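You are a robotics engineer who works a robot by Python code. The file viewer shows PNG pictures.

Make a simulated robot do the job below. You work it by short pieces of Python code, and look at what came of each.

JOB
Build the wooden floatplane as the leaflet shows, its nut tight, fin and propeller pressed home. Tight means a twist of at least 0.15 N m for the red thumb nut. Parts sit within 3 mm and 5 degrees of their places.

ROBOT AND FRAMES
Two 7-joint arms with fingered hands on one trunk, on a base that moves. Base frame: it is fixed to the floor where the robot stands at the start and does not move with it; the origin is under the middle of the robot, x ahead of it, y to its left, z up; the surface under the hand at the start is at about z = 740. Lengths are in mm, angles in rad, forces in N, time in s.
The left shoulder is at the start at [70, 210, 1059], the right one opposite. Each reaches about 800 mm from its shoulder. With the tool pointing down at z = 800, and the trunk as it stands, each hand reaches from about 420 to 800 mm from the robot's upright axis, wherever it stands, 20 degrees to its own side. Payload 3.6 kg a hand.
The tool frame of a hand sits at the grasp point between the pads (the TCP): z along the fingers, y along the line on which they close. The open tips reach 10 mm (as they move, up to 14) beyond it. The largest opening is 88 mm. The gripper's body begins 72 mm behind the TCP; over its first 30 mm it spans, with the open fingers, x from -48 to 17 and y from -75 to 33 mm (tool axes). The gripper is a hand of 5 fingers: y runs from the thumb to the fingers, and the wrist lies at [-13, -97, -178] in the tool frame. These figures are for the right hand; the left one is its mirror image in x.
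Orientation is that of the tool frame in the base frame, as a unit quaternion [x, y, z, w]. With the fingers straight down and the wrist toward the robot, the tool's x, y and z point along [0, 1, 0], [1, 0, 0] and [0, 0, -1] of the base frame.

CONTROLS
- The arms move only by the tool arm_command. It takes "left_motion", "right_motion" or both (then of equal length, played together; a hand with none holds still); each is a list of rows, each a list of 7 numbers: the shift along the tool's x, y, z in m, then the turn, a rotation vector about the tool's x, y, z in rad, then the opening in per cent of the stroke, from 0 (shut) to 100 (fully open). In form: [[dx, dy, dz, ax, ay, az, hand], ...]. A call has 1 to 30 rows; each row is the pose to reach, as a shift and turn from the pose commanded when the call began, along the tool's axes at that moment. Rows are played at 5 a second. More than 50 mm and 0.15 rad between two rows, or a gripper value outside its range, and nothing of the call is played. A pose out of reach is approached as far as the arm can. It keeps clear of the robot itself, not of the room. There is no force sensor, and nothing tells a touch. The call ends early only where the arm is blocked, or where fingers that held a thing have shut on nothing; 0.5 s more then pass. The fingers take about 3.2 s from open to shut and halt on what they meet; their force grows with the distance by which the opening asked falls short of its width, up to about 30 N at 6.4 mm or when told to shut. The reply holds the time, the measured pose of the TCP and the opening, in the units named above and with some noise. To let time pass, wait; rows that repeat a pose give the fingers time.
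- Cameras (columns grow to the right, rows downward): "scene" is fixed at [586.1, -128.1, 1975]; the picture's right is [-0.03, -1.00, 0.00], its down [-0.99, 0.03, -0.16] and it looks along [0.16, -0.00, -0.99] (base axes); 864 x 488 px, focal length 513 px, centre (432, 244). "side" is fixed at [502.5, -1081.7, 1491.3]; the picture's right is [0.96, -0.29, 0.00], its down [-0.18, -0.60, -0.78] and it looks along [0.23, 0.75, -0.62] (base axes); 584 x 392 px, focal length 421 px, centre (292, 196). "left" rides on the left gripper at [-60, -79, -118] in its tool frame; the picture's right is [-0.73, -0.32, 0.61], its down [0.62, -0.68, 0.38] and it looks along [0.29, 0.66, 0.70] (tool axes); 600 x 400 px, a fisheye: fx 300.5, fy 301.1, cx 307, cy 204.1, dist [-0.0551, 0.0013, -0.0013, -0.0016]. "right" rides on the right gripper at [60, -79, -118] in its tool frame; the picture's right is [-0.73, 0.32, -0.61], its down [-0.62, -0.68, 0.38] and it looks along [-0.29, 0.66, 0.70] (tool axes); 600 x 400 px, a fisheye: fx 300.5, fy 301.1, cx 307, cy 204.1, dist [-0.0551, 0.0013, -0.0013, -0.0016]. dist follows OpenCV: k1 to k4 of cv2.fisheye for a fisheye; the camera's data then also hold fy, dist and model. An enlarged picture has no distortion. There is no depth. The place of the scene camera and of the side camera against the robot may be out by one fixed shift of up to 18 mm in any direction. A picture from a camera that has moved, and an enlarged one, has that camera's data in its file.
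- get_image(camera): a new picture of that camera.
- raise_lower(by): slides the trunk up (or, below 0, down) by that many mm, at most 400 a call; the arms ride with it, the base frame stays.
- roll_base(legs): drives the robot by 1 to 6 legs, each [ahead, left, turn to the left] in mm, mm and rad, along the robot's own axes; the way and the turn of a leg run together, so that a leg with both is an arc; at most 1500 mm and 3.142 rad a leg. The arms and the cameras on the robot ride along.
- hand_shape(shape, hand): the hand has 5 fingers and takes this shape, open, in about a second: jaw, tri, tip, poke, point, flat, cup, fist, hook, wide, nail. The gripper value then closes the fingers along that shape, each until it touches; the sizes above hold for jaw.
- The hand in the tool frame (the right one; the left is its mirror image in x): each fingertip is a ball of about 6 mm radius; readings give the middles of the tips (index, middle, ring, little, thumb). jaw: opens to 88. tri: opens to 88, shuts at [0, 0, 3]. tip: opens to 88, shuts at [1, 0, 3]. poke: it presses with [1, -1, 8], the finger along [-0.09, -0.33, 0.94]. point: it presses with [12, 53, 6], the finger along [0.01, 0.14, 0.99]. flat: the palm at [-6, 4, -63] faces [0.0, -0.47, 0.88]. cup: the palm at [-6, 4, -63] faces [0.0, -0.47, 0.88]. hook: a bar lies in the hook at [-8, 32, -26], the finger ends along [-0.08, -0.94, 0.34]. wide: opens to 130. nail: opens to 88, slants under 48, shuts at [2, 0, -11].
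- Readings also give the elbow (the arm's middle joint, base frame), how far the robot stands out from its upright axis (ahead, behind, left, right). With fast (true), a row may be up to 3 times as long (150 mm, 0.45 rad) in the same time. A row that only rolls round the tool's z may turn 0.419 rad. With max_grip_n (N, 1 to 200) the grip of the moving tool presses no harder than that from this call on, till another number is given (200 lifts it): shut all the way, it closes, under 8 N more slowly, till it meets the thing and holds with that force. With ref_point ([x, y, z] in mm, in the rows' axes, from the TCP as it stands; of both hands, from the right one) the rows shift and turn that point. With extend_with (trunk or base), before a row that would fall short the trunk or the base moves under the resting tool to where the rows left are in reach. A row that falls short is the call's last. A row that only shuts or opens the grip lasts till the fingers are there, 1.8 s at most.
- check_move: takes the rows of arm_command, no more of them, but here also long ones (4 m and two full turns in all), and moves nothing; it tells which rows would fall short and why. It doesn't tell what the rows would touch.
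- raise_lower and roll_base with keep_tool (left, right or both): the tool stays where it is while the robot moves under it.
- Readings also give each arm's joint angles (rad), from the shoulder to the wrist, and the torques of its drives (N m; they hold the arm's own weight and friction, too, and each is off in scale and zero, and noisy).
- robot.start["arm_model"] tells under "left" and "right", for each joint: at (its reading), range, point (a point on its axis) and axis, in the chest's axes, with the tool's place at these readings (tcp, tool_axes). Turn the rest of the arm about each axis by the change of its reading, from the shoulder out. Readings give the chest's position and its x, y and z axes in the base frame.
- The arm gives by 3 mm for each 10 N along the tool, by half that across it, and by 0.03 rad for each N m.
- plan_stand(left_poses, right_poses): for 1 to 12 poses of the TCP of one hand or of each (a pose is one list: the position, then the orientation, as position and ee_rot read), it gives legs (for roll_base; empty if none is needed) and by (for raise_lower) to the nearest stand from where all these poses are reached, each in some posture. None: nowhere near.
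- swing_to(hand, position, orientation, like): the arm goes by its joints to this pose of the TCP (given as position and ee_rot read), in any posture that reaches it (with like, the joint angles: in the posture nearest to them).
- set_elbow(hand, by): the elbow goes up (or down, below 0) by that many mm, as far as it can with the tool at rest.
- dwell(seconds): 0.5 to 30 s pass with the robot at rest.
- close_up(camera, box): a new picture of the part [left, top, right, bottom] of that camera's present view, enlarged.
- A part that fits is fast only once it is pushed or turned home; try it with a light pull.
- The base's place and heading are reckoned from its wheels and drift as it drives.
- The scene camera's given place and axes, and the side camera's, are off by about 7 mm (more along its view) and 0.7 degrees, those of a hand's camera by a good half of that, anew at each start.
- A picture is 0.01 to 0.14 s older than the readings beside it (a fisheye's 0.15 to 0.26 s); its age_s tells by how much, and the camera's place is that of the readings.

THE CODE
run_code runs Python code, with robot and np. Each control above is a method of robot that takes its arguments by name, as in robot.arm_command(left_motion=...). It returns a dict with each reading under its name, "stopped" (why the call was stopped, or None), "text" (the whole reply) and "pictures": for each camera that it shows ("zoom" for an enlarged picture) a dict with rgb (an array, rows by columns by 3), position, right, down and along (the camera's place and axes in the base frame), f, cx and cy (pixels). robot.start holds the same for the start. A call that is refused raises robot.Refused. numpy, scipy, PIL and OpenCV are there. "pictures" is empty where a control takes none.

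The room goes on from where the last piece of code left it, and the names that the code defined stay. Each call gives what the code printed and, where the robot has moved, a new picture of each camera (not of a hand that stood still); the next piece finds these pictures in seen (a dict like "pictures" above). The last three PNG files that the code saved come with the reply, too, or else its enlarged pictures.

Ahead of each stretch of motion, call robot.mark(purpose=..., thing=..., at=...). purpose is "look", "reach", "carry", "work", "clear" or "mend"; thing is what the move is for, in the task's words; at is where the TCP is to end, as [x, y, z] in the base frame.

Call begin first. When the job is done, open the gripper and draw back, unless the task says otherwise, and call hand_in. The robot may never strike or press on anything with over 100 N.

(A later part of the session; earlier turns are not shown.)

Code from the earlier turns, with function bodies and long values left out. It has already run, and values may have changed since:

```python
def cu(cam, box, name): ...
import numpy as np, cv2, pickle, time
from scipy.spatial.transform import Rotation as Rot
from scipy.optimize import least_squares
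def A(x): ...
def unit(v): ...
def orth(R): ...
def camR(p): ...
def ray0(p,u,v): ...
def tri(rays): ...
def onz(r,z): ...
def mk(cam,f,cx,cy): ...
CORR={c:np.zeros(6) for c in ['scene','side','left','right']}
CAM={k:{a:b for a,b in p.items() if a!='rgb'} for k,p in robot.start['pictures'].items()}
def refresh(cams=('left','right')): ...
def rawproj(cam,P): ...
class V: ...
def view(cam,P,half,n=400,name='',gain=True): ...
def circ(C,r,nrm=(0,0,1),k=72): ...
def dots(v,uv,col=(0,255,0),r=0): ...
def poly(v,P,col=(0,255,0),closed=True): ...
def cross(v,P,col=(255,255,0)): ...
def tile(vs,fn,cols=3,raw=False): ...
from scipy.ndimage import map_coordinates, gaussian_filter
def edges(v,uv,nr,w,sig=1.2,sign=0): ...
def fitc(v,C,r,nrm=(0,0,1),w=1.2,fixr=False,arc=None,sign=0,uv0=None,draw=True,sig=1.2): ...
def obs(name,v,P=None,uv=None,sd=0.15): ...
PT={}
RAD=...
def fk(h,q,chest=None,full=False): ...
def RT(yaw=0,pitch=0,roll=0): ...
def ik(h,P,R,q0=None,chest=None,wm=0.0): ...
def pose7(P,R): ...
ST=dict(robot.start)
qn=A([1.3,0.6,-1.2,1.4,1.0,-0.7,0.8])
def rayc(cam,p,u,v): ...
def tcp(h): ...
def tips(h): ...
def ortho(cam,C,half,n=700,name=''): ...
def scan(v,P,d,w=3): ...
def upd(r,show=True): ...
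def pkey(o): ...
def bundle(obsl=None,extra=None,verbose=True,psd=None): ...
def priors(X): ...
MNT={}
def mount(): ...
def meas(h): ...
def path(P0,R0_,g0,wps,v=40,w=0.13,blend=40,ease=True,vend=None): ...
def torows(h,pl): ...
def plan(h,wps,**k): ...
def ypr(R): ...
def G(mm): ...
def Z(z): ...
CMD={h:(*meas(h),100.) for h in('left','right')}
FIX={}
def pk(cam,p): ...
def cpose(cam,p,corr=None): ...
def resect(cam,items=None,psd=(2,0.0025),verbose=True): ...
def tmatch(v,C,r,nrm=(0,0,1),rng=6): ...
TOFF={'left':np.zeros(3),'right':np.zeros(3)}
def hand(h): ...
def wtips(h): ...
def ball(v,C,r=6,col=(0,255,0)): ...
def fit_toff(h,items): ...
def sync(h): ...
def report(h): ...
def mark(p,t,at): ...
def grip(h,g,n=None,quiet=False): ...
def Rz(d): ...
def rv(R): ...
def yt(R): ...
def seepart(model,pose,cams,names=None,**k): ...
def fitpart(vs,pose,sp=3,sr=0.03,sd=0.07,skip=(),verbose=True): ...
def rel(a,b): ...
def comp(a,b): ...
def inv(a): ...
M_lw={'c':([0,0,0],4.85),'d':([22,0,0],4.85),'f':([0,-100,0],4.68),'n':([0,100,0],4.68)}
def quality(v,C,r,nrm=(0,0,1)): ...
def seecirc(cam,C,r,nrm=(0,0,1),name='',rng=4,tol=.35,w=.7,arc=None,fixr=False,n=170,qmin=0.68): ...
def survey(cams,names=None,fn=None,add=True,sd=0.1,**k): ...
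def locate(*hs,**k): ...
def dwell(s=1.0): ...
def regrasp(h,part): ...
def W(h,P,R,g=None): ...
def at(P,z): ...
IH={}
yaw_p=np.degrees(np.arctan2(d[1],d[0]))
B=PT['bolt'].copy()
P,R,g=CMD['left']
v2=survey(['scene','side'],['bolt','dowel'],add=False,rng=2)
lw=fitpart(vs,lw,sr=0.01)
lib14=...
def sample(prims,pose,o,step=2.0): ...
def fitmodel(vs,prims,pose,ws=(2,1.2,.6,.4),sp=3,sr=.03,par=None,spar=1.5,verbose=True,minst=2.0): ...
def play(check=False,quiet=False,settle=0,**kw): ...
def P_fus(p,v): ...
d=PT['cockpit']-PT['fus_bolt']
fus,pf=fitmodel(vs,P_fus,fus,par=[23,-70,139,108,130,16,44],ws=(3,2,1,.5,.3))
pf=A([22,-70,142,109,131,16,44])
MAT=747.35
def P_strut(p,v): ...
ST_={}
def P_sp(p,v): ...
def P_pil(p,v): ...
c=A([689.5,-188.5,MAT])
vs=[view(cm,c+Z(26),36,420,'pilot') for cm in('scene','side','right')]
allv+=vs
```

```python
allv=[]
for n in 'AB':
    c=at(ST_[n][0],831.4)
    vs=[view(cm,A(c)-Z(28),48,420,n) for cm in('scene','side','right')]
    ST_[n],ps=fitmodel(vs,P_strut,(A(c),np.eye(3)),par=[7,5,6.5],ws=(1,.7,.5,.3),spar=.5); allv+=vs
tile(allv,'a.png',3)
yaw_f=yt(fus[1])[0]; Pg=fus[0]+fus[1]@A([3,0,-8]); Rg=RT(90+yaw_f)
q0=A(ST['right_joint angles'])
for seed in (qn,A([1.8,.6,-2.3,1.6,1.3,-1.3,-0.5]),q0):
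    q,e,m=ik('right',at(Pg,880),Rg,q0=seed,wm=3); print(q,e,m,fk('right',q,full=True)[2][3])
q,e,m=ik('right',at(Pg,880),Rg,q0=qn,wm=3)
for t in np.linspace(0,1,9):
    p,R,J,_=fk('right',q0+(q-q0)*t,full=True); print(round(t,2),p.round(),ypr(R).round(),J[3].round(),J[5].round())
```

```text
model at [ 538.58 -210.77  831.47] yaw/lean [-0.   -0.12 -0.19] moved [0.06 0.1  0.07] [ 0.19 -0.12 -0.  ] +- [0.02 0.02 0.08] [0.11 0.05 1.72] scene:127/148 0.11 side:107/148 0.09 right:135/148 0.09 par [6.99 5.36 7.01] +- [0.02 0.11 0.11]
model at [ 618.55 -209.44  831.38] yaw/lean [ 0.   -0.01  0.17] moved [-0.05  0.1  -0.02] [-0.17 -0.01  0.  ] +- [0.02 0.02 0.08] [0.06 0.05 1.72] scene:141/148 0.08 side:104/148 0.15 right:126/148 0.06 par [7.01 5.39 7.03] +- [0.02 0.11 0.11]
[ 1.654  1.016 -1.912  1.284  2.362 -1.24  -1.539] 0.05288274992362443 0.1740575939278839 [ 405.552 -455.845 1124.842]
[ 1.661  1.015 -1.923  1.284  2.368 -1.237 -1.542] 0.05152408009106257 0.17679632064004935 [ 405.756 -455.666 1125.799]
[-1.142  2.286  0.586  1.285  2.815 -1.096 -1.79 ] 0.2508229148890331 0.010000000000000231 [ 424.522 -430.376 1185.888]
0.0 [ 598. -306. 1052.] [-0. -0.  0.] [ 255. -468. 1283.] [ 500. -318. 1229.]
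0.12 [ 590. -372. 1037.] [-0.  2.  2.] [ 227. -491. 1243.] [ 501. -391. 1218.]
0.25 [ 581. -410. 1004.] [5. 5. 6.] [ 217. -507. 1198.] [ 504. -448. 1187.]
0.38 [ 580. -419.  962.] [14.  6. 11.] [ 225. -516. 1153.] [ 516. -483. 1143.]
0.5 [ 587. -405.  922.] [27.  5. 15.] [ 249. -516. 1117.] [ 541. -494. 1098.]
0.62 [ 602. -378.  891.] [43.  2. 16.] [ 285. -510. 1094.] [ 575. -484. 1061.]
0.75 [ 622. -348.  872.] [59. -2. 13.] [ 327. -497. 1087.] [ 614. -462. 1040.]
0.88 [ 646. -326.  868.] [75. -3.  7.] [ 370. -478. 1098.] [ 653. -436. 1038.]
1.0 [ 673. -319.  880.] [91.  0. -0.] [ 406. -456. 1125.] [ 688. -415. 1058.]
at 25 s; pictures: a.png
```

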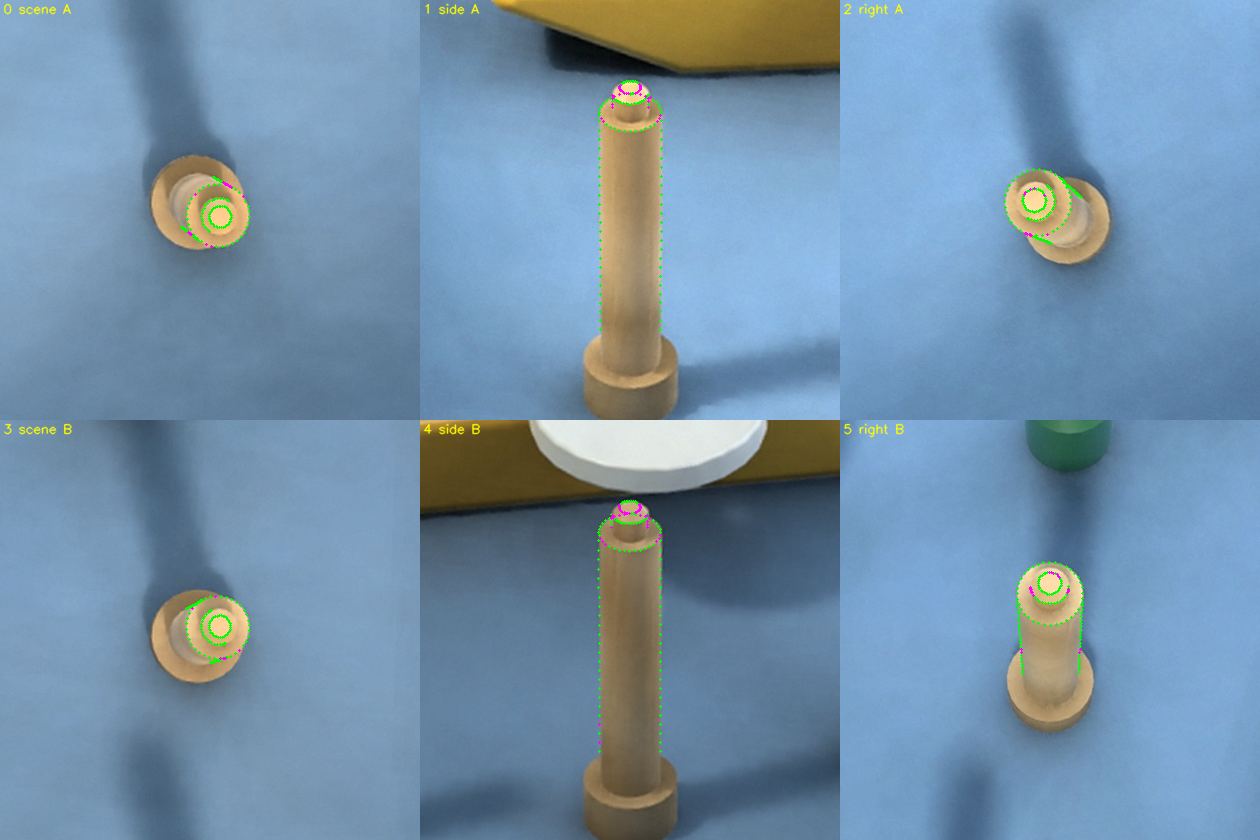

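```python
mark('reach','fuselage',Pg)
q,e,m=ik('right',at(Pg,865),Rg,q0=qn,wm=3)
r=upd(robot.swing_to(hand='right',position=[float(x) for x in at(Pg,865)],orientation=[float(x) for x in Rot.from_matrix(Rg).as_quat()],like=[float(x) for x in q]))
CMD['right']=(at(Pg,865),Rg,100.)
locate('right',rng=5); report('right'); sync('right')
r=play(right=plan('right',[(Pg+Z(28),Rg,G(66))],v=22),settle=.5)
v1=locate('right',rng=4); report('right')
FIX.clear(); bundle(extra=priors,verbose=['bolt','fus_bolt'])
T=wtips('right'); vs=[]
for cam,P,hf in [('right',T[4],15),('right',T[1],28),('side',T.mean(0),55),('scene',T.mean(0),55)]:
    v=view(cam,P,hf,550); ball(v,T); vs.append(v)
tile(vs,'a.png',2)
```

```text
right sees ['tp2', 'fus_bolt', 'fus_dow', 'uw_c', 'uw_f', 'uw_n', 'uw_rf']
resect right shift [-1.85  3.31  0.34] rot [-3.1  2.6 -0.5] res [0.08 0.03 0.04 0.15 0.02 0.14 0.02]
right at [ 670.7 -318.2  862.2] ypr [90.79 -0.01  0.03] w 87.7 | hand-cmd [-2.6  0.3 -2.8] [ 0.  1. -3.] read [672.5, -319.1, 864.5] 
   q [1.522, 1.031, -1.752, 1.286, 2.274, -1.248, -1.518] elbow [401.8, -457.3, 1110.3] tq [13.11, 1.53, 6.35, 0.15, 0.53, 0.06, 0.15] chest [153.6, -0.3, 1122.4] t 28.1 
   tips [[4.4, 48.7, 2.3], [-8.9, 50.6, 3.0], [-22.9, 50.0, 0.0], [-37.0, 47.3, -15.7], [-0.2, -49.8, 1.1]]
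right at [ 675.5 -323.3  812.3] ypr [91.31 -0.24  0.06] w 66.0 | hand-cmd [ 2.1 -4.7  1. ] [4. 1. 6.] read [675.5, -321.5, 814.1] 
   q [1.401, 0.979, -1.733, 1.194, 2.281, -1.201, -1.614] elbow [411.3, -449.6, 1083.9] tq [13.32, 2.58, 5.76, 0.09, 0.54, 0.09, 0.11] chest [153.6, -0.3, 1122.4] t 30.0 
   tips [[5.4, 37.8, 4.1], [-8.6, 39.7, 3.2], [-23.0, 38.8, 0.3], [-35.6, 40.9, -12.3], [0.7, -40.4, 1.6]]
right sees ['fus_bolt', 'fus_dow', 'uw_c', 'uw_f', 'uw_n', 'uw_rf']
resect right shift [-2.55  4.12 -0.04] rot [-1.6  3.2 -0.5] res [0.01 0.01 0.17 0.03 0.1  0.04]
right at [ 672.6 -319.4  812. ] ypr [91.28 -0.15  0.24] w 66.0 | hand-cmd [-0.8 -0.8  0.6] [3. 4. 5.] read [675.5, -321.5, 814.1] 
   q [1.401, 0.979, -1.733, 1.194, 2.281, -1.201, -1.614] elbow [411.3, -449.6, 1083.9] tq [13.32, 2.58, 5.76, 0.09, 0.54, 0.09, 0.11] chest [153.6, -0.3, 1122.4] t 30.0 
   tips [[5.4, 37.8, 4.1], [-8.6, 39.7, 3.2], [-23.0, 38.8, 0.3], [-35.6, 40.9, -12.3], [0.7, -40.4, 1.6]]
scene [ 8.58 -3.22  4.89] [ -0.6  -5.6 -15.1] +- [1.48 1.44 2.78] [1.1 1.3 1.7]
side [ 4.55 -1.11 -0.51] [-0.5 -7.5  0.9] +- [1.94 2.41 2.04] [1.  1.4 1.3]
left [-0.43  0.48  4.05] [ 4.4 -5.6 -4.2] +- [1.7  1.22 1.94] [1.4 1.4 1.5]
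right [-0.14 -2.49 -3.1 ] [-0.3 -7.4 -0.3] +- [1.73 1.2  1.97] [1.4 1.1 1.5]
fus_bolt   [ 673.06 -318.34  790.79] [0.7 0.6 2.7] sc0.02 si0.04 ri0.01 le0.06 ri0.02 ri0.01 ri0.01 ri0.00 ri0.00 ri0.01 ri0.01 ri0.01 ri0.01
bolt       [631.56  -4.02 895.42] [0.5 0.5 2.7] sc0.03 si0.04 le0.06 ri0.02 ri0.01 ri0.02 le0.01 ri0.01 le0.04 ri0.06
median res 0.023 max 0.17 nut left cost 58.5 n 374
epochs [0.584 0.563 0.001] pose pert rms 0.688 0.75
at 30 s; pictures: scene, right, side, a.png
```

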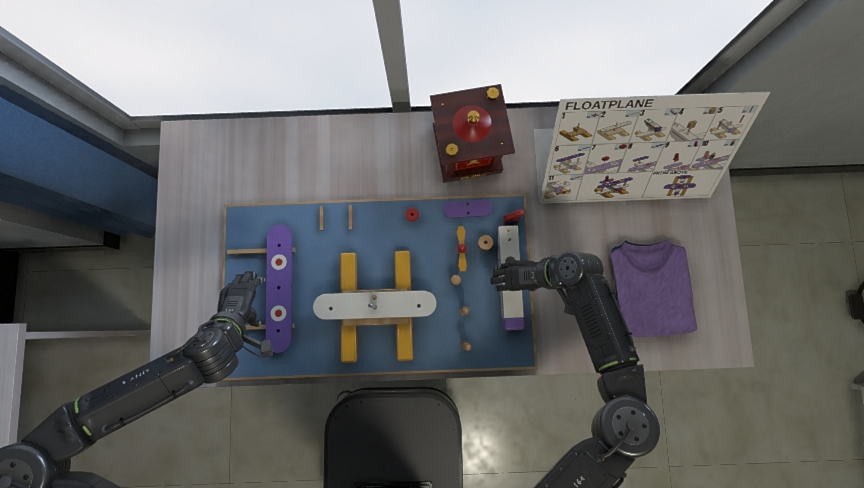

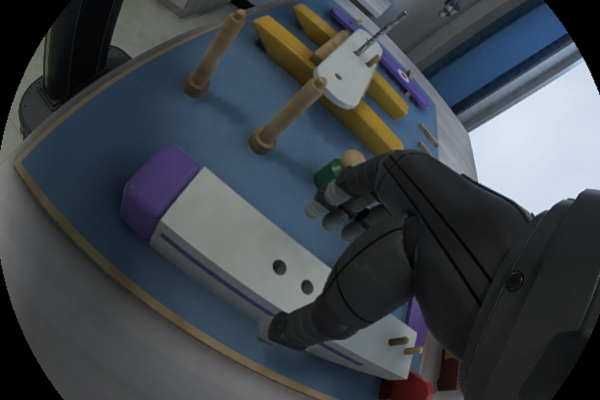

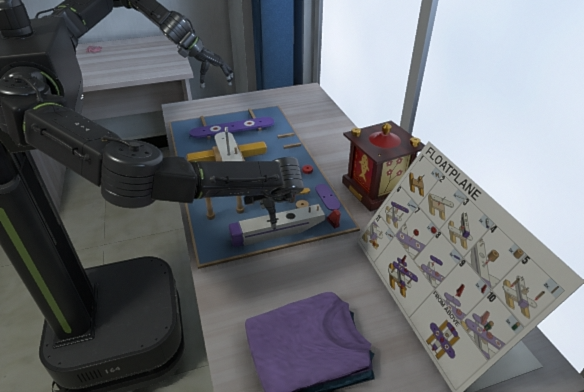

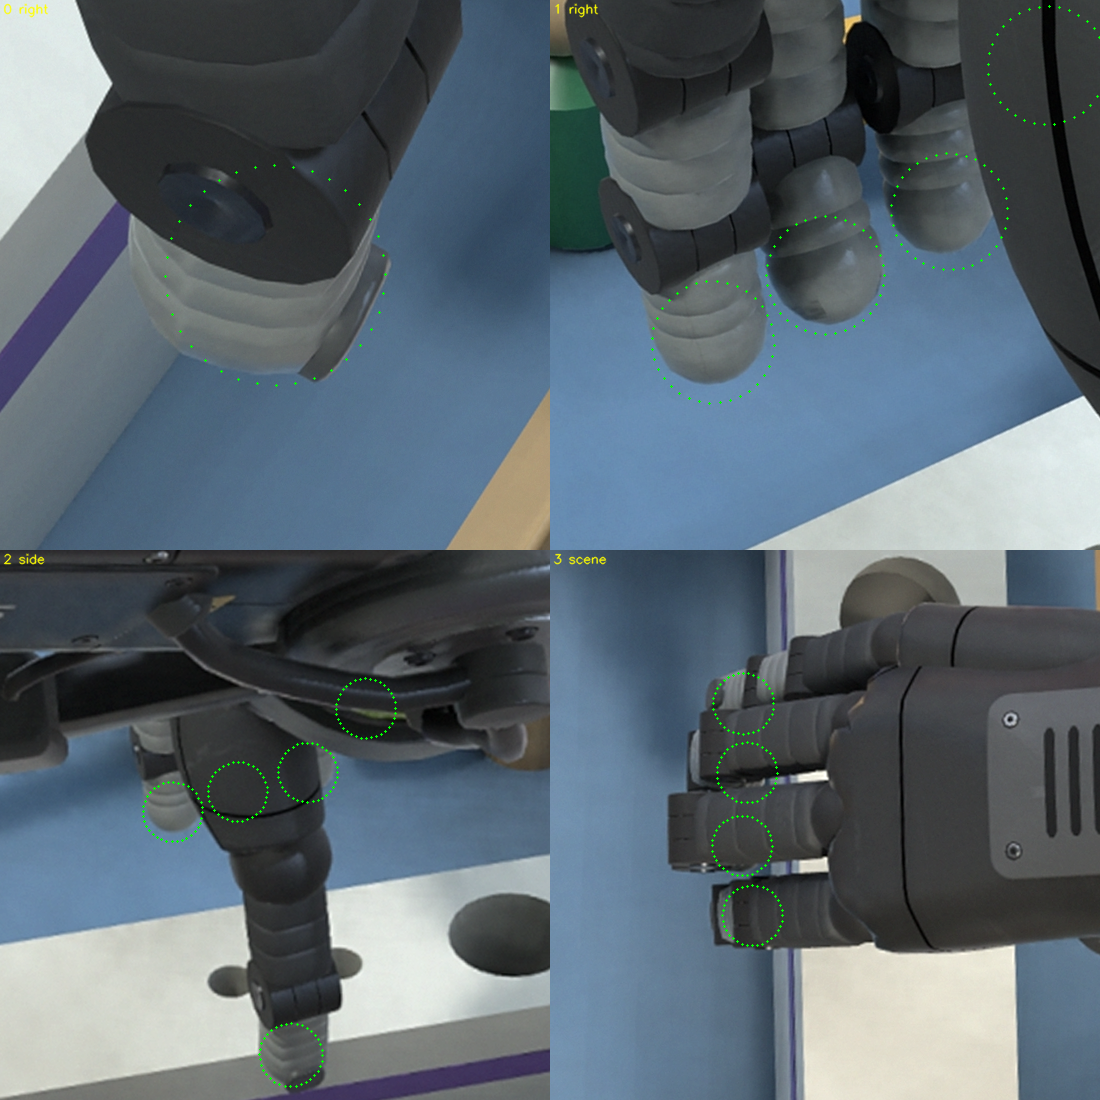

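```python
TOFF['right']=TOFF['right']+fit_toff('right',[(vs[1],0,(152,326)),(vs[1],1,(275,267)),(vs[1],2,(390,198)),(vs[0],4,(243,260)),(vs[2],4,(292,505)),(vs[2],0,(171,254))]); print(TOFF)
def mount(): pass   # freeze
pickle.dump((CORR,MNT,TOFF,PT),open('cal.pkl','wb'))
PF=lambda p,v:P_fus(pf,v)
def see_fus(pose,cams=('scene','side','right'),fn='a.png',**k):
    vs=[view(c,pose[0]+pose[1]@A([dx,0,-8]),65,480) for dx in(-25,95) for c in cams]
    out=fitmodel(vs,PF,pose,**k); tile(vs,fn,len(cams)); return out
fus=see_fus((PT['fus_bolt'],Rz(1.2)),ws=(1.5,.8,.4))
MAT=fus[0][2]-44
yaw_f=yt(fus[1])[0]; Pg=fus[0]+fus[1]@A([3,0,-8]); Rg=RT(90+yaw_f)
sync('right'); report('right')
r=play(right=plan('right',[(Pg,Rg,None)],v=16),quiet=True)
r=grip('right',0,30)
for n in['fus_bolt','fus_dow','cockpit']: RAD.pop(n)
locate('right',rng=4)
fus=see_fus(fus)
```

```text
right [-0.411  2.028  0.407] [0.7, 0.71, 0.47, 0.32, 1.23, 0.56]
{'left': array([-0.445, -1.733,  1.236]), 'right': array([-0.799, -0.024,  2.49 ])}
model at [ 673.11 -318.37  790.87] yaw/lean [ 1.2   0.02 -0.1 ] moved [ 0.05 -0.03  0.07] [ 0.1   0.02 -0.  ] +- [0.02 0.02 0.03] [0.06 0.02 0.01] scene:36/320 0.15 side:110/340 0.10 right:122/320 0.06 scene:126/320 0.08 side:167/340 0.06 right:156/320 0.05 
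right at [ 675.3 -320.   811.5] ypr [91.29 -0.23  0.07] w 66.0 | hand-cmd [0. 0. 0.] [0. 0. 0.] read [675.5, -321.5, 814.1] 
   q [1.401, 0.979, -1.733, 1.194, 2.281, -1.201, -1.614] elbow [411.3, -449.6, 1083.9] tq [13.32, 2.58, 5.76, 0.09, 0.54, 0.09, 0.11] chest [153.6, -0.3, 1122.4] t 30.0 
   tips [[5.4, 37.8, 4.1], [-8.6, 39.7, 3.2], [-23.0, 38.8, 0.3], [-35.6, 40.9, -12.3], [0.7, -40.4, 1.6]]
right at [ 678.  -319.8  781.8] ypr [91.25  0.25 -0.32] w 32.2 | hand-cmd [ 1.8 -1.5 -1.1] [-4. -6.  1.] read [676.8, -317.8, 785.7] 
   q [1.335, 0.948, -1.721, 1.154, 2.274, -1.161, -1.655] elbow [413.7, -438.9, 1072.7] tq [12.93, 3.26, 4.86, 0.28, 0.42, -0.06, 0.23] chest [153.9, -0.1, 1122.4] t 33.5 
   tips [[6.3, 24.8, 1.6], [-10.8, 24.6, 2.3], [-23.1, 24.0, -0.3], [-36.3, 22.0, -9.6], [1.4, -24.8, 3.1]]
right sees ['uw_f', 'dowel', 'uw_n', 'uw_rf']
resect right shift [-4.65  1.42 -1.88] rot [ 4.  -0.3 -2. ] res [0.03 0.06 0.03 0.05]
model at [ 673.72 -317.97  790.  ] yaw/lean [-0.38  0.82 -0.12] moved [ 0.61  0.41 -0.87] [ 0.02  0.81 -1.57] +- [0.04 0.05 0.06] [0.08 0.04 0.04] scene:16/320 0.17 side:88/340 0.11 right:7/320 0.19 scene:28/320 0.16 side:139/340 0.11 right:4/320 0.13
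at 33 s; pictures: scene, right, side, a.png
```

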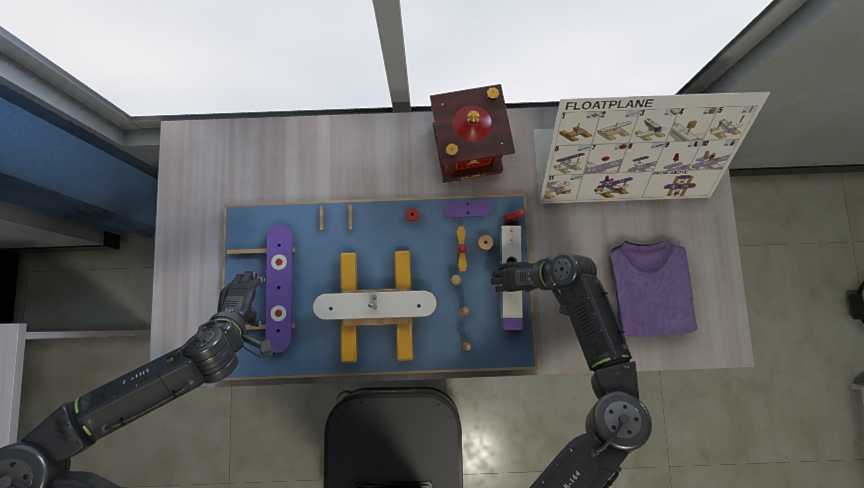

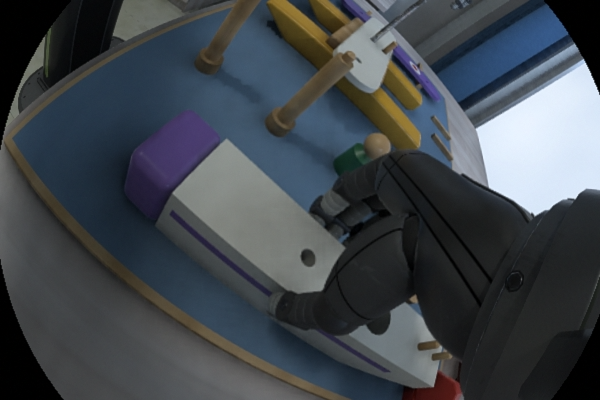

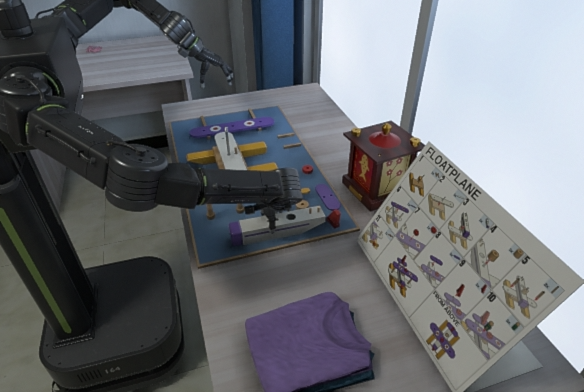

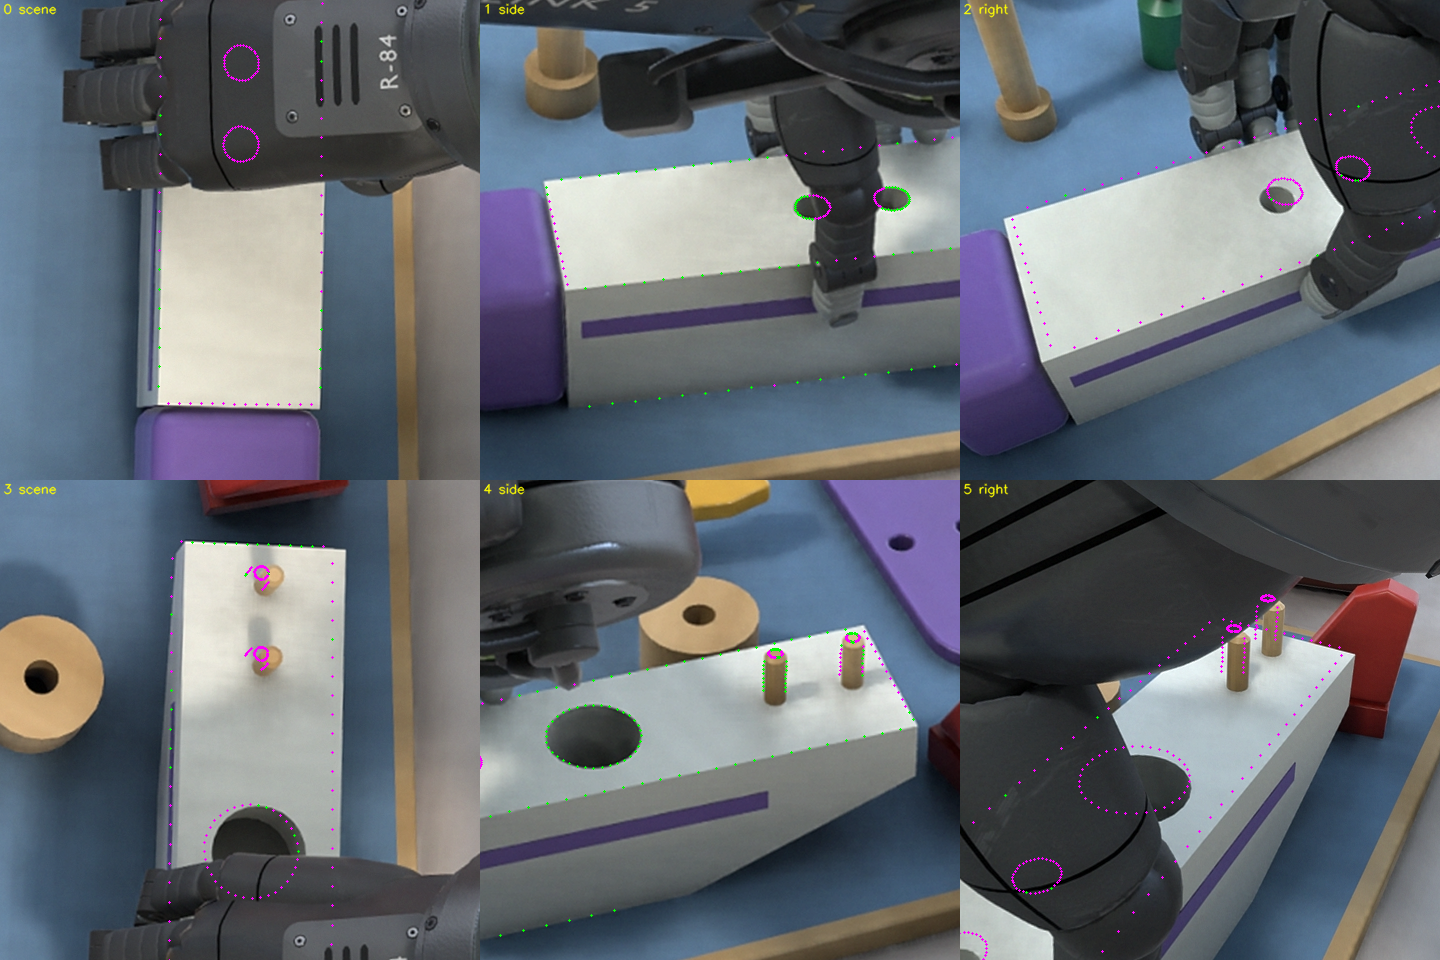

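```python
FIX.pop(pk('right',CAM['right']),None)
fus=see_fus((A([673.3,-319,790.9]),Rz(-1.7)),cams=('scene','side'),ws=(2,1.5,1,.5,.3))
# tray corners from the scene picture
pc=mk('scene',1283.5,562.1,135.1)
cs=A([onz(rayc('scene',pc,*uv),MAT) for uv in [(48,41),(793,15),(820,442),(37,471)]]); print(cs)
def P_tray(p,v):
    a,b=p
    return [('line',[a,-b+3,0],[a,b-3,0],80),('line',[-a,-b+3,0],[-a,b-3,0],80),('line',[-a+3,b,0],[a-3,b,0],50),('line',[-a+3,-b,0],[a-3,-b,0],50)]
vs=[view(c,P,70,360) for c in('scene','side') for P in cs]
tray,ptray=fitmodel(vs,P_tray,(cs.mean(0),Rz(1.2)),par=[np.linalg.norm(cs[0]-cs[3])/2,np.linalg.norm(cs[0]-cs[1])/2],ws=(2,1,.6))
tile(vs,'b.png',4)
```

```text
model at [ 673.02 -318.87  790.88] yaw/lean [-1.32 -0.01 -0.1 ] moved [-0.28  0.13 -0.02] [ 0.1  -0.01  0.38] +- [0.02 0.03 0.04] [0.07 0.02 0.02] scene:36/320 0.14 side:100/340 0.12 scene:143/320 0.06 side:166/340 0.06 
[[ 883.68   365.201  746.867]
 [ 897.738 -363.855  746.867]
 [ 489.713 -371.122  746.867]
 [ 474.715  356.374  746.867]]
model at [686.52  -2.9  747.14] yaw/lean [ 1.19  0.02 -0.03] moved [0.06 0.45 0.27] [ 0.03  0.02 -0.01] +- [0.03 0.06 0.06] [0.01 0.02 0.01] scene:16/260 0.08 scene:15/260 0.04 scene:15/260 0.12 scene:8/260 0.18 side:24/260 0.09 side:23/260 0.03 side:19/260 0.12 side:23/260 0.05 par [204.03 364.09] +- [0.03 0.06]
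at 33 s; pictures: a.png, b.png
```

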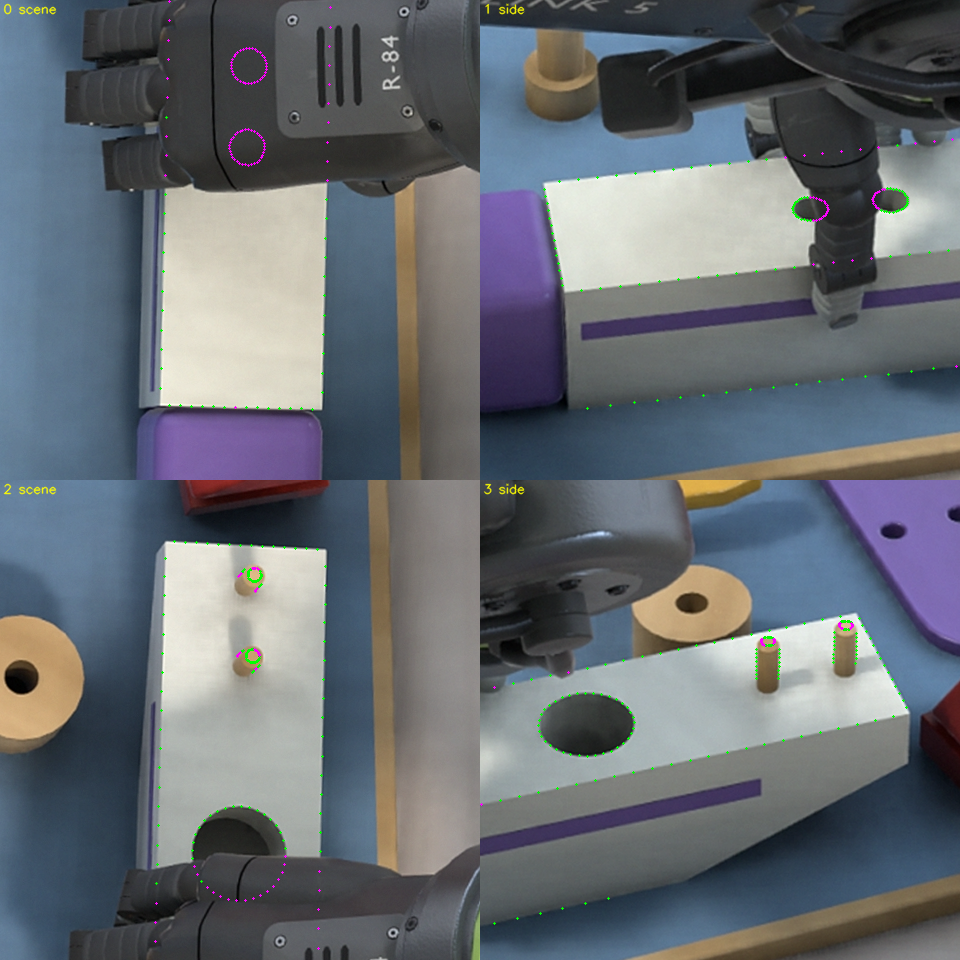

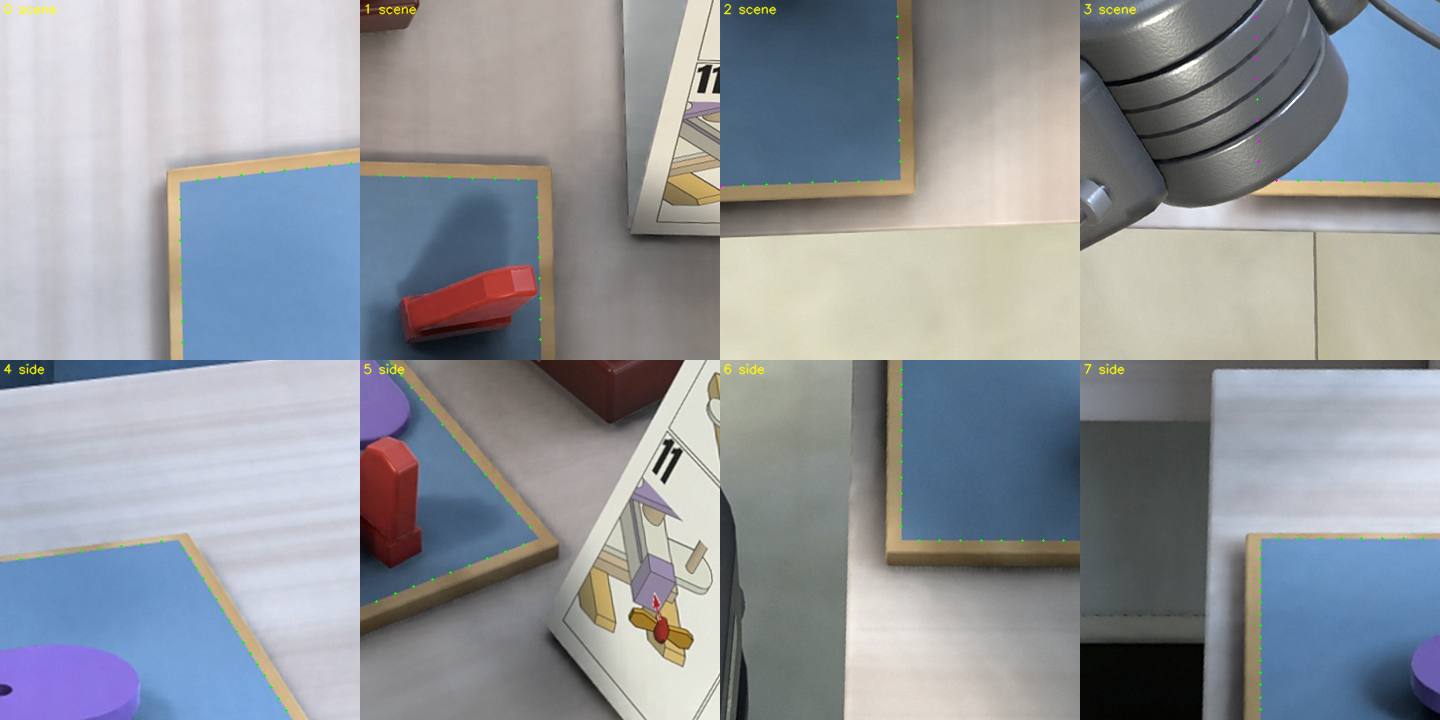

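```python
lib15=r'''
def tie(cam,pc,pw):
    """the part was fitted at pc with this camera, and really is at pw"""
    c=cpose(cam,CAM[cam]); n=comp(pw,rel(pc,c)); FIX[pk(cam,CAM[cam])]=n; print('tie',cam,(n[0]-c[0]).round(2),rv(n[1]@c[1].T).round(2))
'''
exec(lib15)
fc=see_fus(fus,cams=('right',),fn='b.png',ws=(3,2,1,.5,.3)); tie('right',fc,fus)
print(regrasp('right',fus)[0]); report('right')
d=PT['dowel']-PT['bolt']; yaw_p=np.degrees(np.arctan2(d[1],d[0])); B=PT['bolt'].copy(); print(B,yaw_p)
P0=CMD['right'][0]; T=W('right',B+Z(44+9),Rz(yaw_p))
mark('carry','fuselage',T[0]-Z(104))
pl=plan('right',[(P0+Z(135),None,None),(T[0]+[8,-90,18],T[1],None),T],v=[26,34,22],blend=[50,45])
r=play(right=pl,settle=1)
locate('right','left',rng=3)
fus=see_fus(comp(hand('right'),IH['right']),ws=(4,3,2,1,.5,.3))
```

```text
model at [ 675.44 -320.54  790.33] yaw/lean [-1.36  0.   -0.01] moved [ 2.41 -1.67 -0.55] [-0.09  0.01 -0.04] +- [0.04 0.06 0.09] [0.14 0.05 0.03] right:80/320 0.03 right:87/320 0.07 
tie right [-2.38  1.45  0.41] [ 0.09 -0.01  0.04]
[ 2.481 -0.74  -8.579]
right at [ 675.5 -318.1  782.3] ypr [91.29  0.17 -0.34] w 32.2 | hand-cmd [0. 0. 0.] [0. 0. 0.] read [676.8, -317.8, 785.7] 
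   q [1.335, 0.948, -1.721, 1.154, 2.274, -1.161, -1.655] elbow [413.7, -438.9, 1072.7] tq [12.93, 3.26, 4.86, 0.28, 0.42, -0.06, 0.23] chest [153.9, -0.1, 1122.4] t 33.5 
   tips [[6.3, 24.8, 1.6], [-10.8, 24.6, 2.3], [-23.1, 24.0, -0.3], [-36.3, 22.0, -9.6], [1.4, -24.8, 3.1]]
[631.56   -4.022 895.419] 1.4217165624221768
right at [637.5   0.1 941.2] ypr [93.69  0.39  0.14] w 29.8 | hand-cmd [3.5 3.2 1.3] [-3.  8. -6.] read [638.0, 0.7, 942.9] 
   q [1.735, 0.525, -1.778, 1.651, 2.098, -0.908, -0.696] elbow [497.3, -338.6, 1156.6] tq [15.89, 0.87, 7.89, -0.8, 0.49, 0.63, 0.09] chest [154.3, 1.2, 1117.7] t 39.1 
   tips [[3.9, 25.3, 2.9], [-9.1, 25.1, 3.6], [-22.5, 24.7, 0.0], [-35.6, 20.2, -9.6], [-0.8, -25.5, 2.4]]
right sees ['uw_c', 'dowel', 'uw_n', 'uw_rn']
resect right shift [-0.41  0.35 -0.56] rot [ 0.1  0.4 -0. ] res [0.02 0.   0.   0.01]
left sees ['nut', 'uw_c', 'uw_f', 'dowel', 'uw_n', 'uw_rf', 'uw_rn']
resect left shift [0.48 0.14 0.  ] rot [-0.5  0.   1.8] res [0.01 0.03 0.01 0.04 0.03 0.05 0.01]
model at [636.06  -0.5  948.72] yaw/lean [ 1.95  4.13 -0.25] moved [ 1.38 -0.11 -0.48] [0.43 3.66 0.86] +- [0.02 0.03 0.03] [0.08 0.02 0.02] scene:30/320 0.10 side:93/340 0.10 right:81/320 0.14 scene:128/320 0.09 side:144/340 0.12 right:133/320 0.13
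at 39 s; pictures: scene, right, side, b.png, a.png
```

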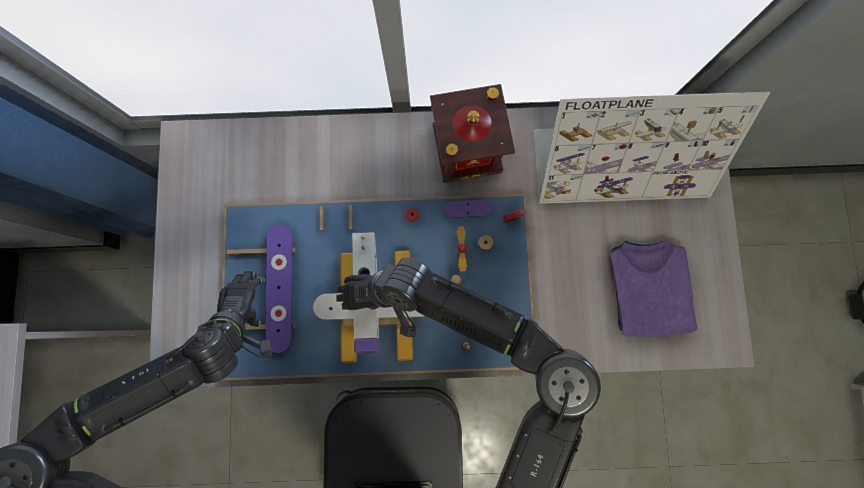

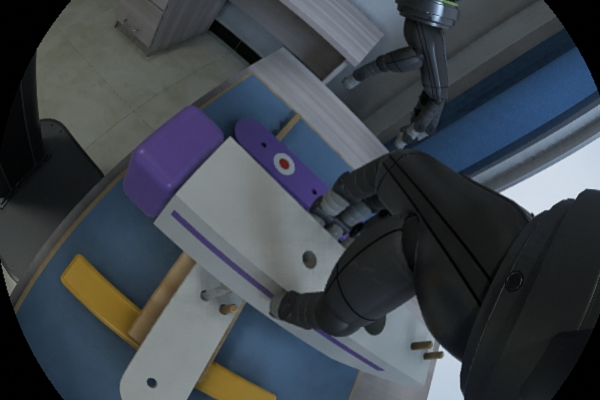

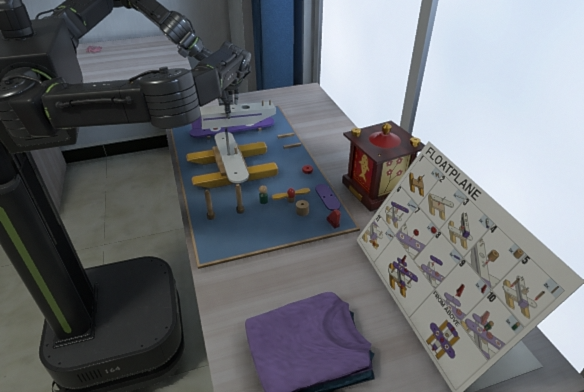

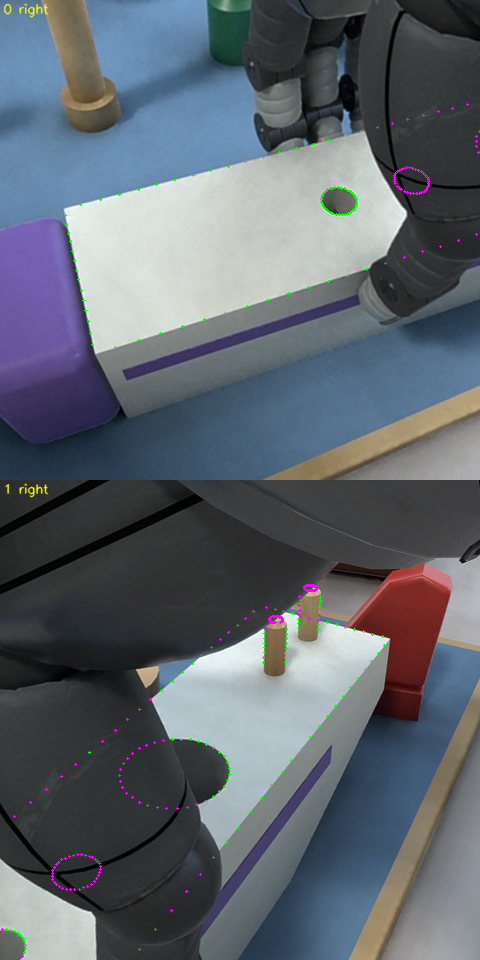

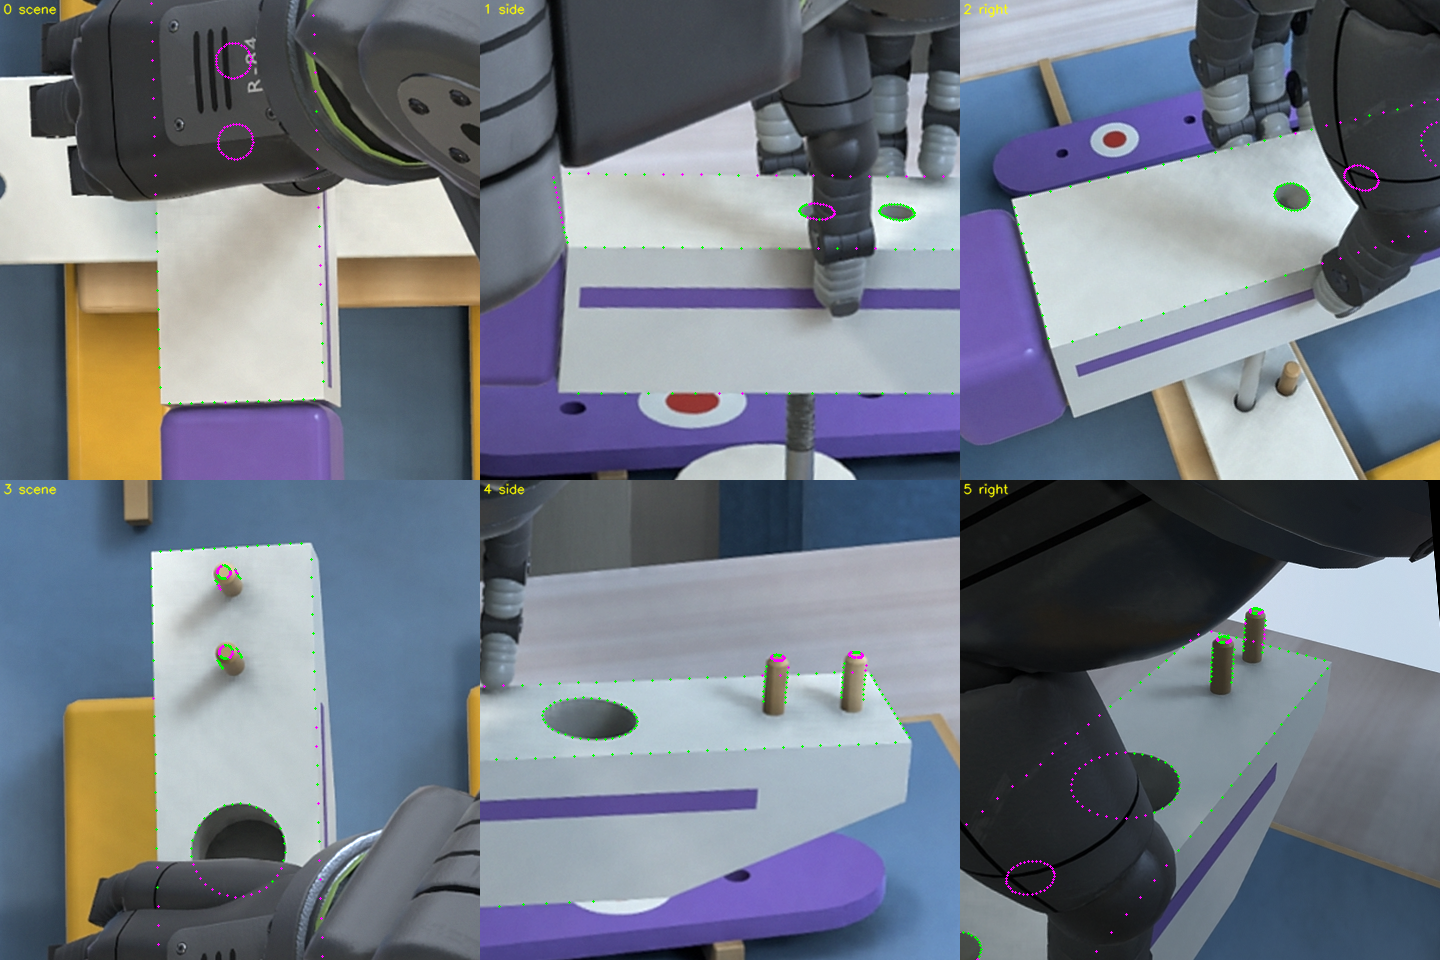

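```python
yaw_p=1.2
print(regrasp('right',fus)[0])
r=play(right=plan('right',[W('right',B+Z(44+3),Rz(yaw_p))],v=3,w=0.03),settle=.6)
locate('right',rng=3)
fus=see_fus(comp(hand('right'),IH['right']),ws=(3,2,1,.5,.3)); print('bottom hole - bolt',fus[0]+fus[1]@Z(-44)-B)
```

```text
[ 1.106 -0.935 -8.097]
right at [634.7  -6.2 934.9] ypr [93.01  0.85 -4.18] w 29.8 | hand-cmd [ 1.5 -3.1  0.5] [ 1. -4.  2.] read [634.1, -5.4, 936.8] 
   q [1.756, 0.565, -1.812, 1.744, 2.0, -0.829, -0.639] elbow [492.9, -351.8, 1161.5] tq [15.25, 0.39, 7.97, -0.72, 0.37, 0.67, 0.1] chest [154.2, 1.1, 1117.7] t 41.0 
   tips [[3.9, 25.3, 2.9], [-9.1, 25.1, 3.6], [-22.5, 24.7, 0.0], [-35.6, 20.2, -9.6], [-0.8, -25.5, 2.4]]
right sees ['uw_c', 'dowel', 'uw_n', 'uw_rn']
resect right shift [-1.14  0.83 -0.07] rot [0.1 0.5 0.6] res [0.   0.   0.01 0.02]
model at [631.69  -6.3  943.01] yaw/lean [ 1.41 -0.11 -0.09] moved [-0.12 -0.08  0.23] [0.04 0.09 0.06] +- [0.02 0.03 0.03] [0.07 0.02 0.02] scene:33/320 0.13 side:100/340 0.09 right:82/320 0.08 scene:133/320 0.07 side:139/340 0.10 right:138/320 0.09 
bottom hole - bolt [ 0.216 -2.21   3.593]
at 41 s; pictures: scene, right, side, a.png
```

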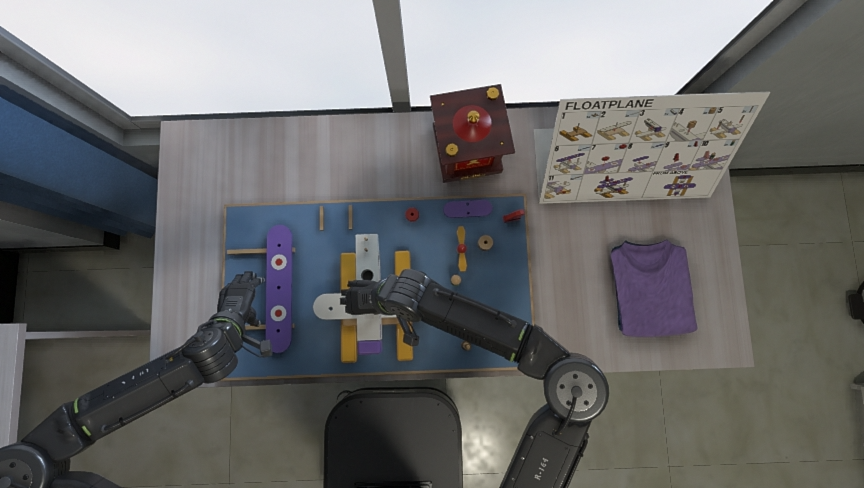

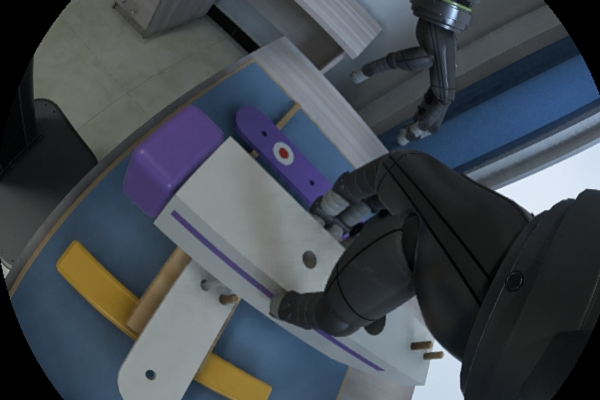

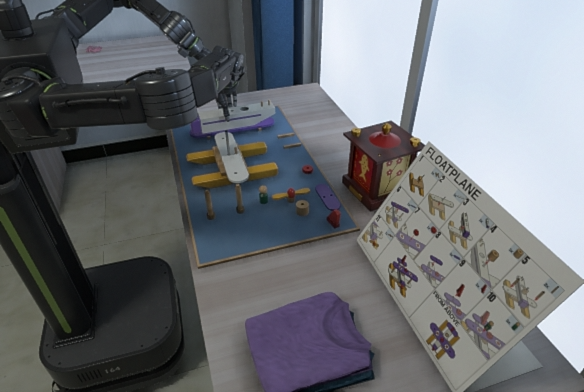

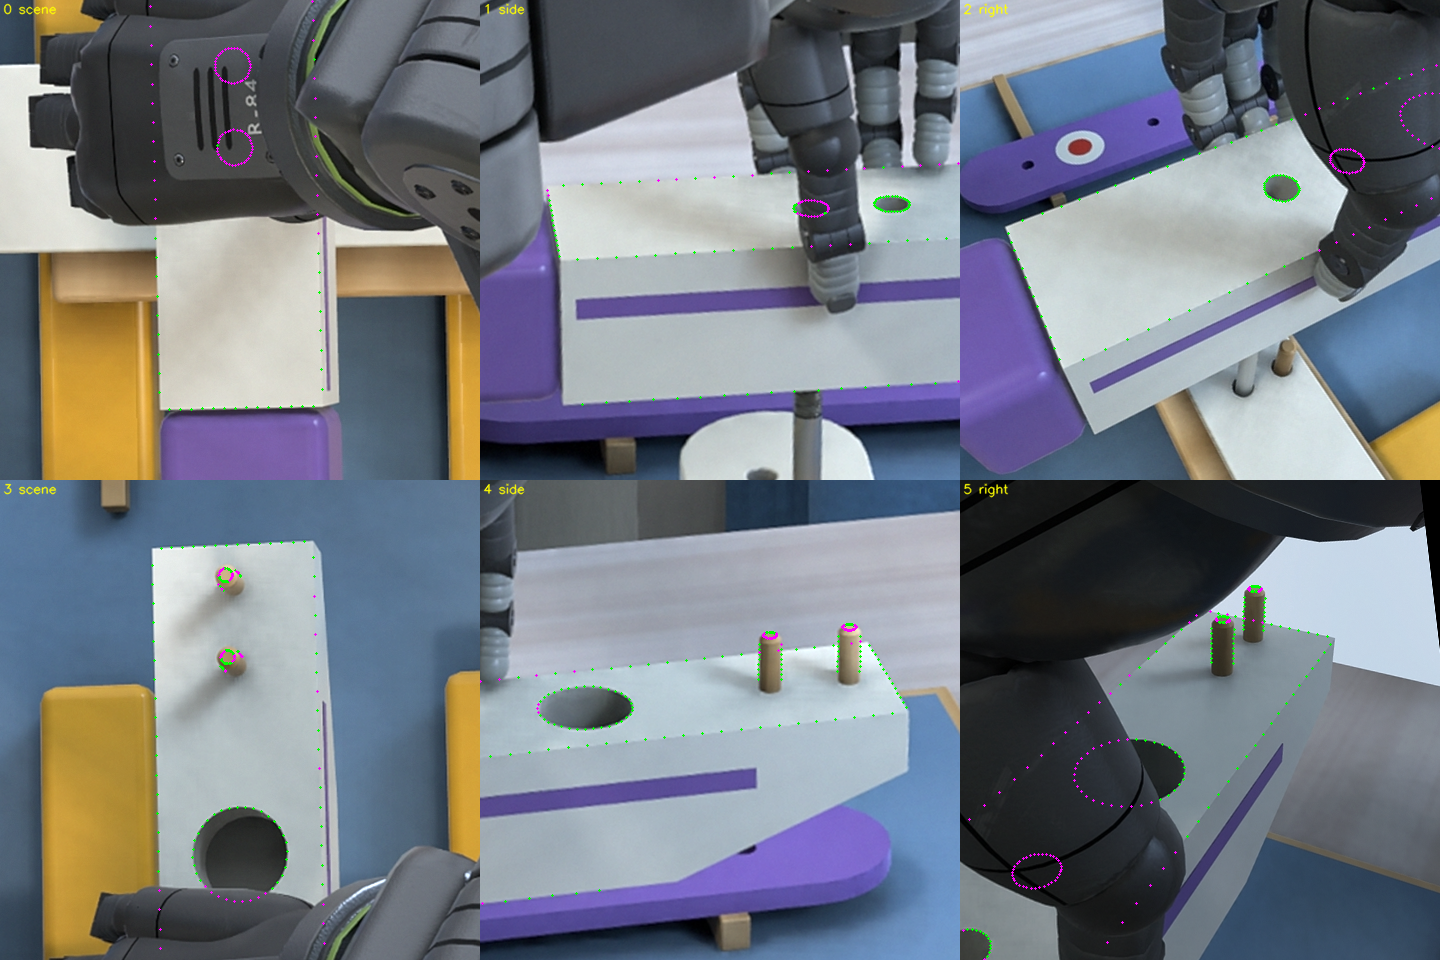

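```python
regrasp('right',fus)
r=play(right=plan('right',[W('right',B+[0,-0.6,44+1.5],Rz(yaw_p))],v=3,w=0.03),settle=.5)
locate('right',rng=3)
fus=see_fus(comp(hand('right'),IH['right']),ws=(2,1,.5,.3)); print('bottom hole - bolt',fus[0]+fus[1]@Z(-44)-B)
```

```text
right at [634.1  -4.1 931.3] ypr [92.93  0.8  -4.14] w 29.7 | hand-cmd [ 0.8 -0.4 -1.4] [ 2. -2.  2.] read [632.4, -4.3, 933.6] 
   q [1.752, 0.562, -1.815, 1.745, 1.995, -0.822, -0.634] elbow [491.1, -349.5, 1162.4] tq [15.38, 1.09, 7.99, -0.7, 0.36, 0.68, 0.09] chest [154.2, 1.1, 1117.7] t 42.0 
   tips [[3.9, 25.3, 2.9], [-9.1, 25.1, 3.6], [-22.5, 24.7, 0.0], [-35.6, 20.2, -9.6], [-0.8, -25.5, 2.4]]
right sees ['uw_c', 'dowel', 'uw_n', 'uw_rn']
resect right shift [-1.13  0.31  0.7 ] rot [-0.3  0.2  2.3] res [0.01 0.01 0.02 0.01]
model at [630.94  -4.64 940.37] yaw/lean [ 1.42 -0.07 -0.07] moved [-0.09  0.    0.18] [-0.05  0.01  0.  ] +- [0.02 0.04 0.03] [0.07 0.02 0.02] scene:34/320 0.16 side:100/340 0.10 right:80/320 0.08 scene:132/320 0.08 side:140/340 0.10 right:137/320 0.07 
bottom hole - bolt [-0.572 -0.565  0.956]
at 42 s; pictures: scene, side, a.png
```

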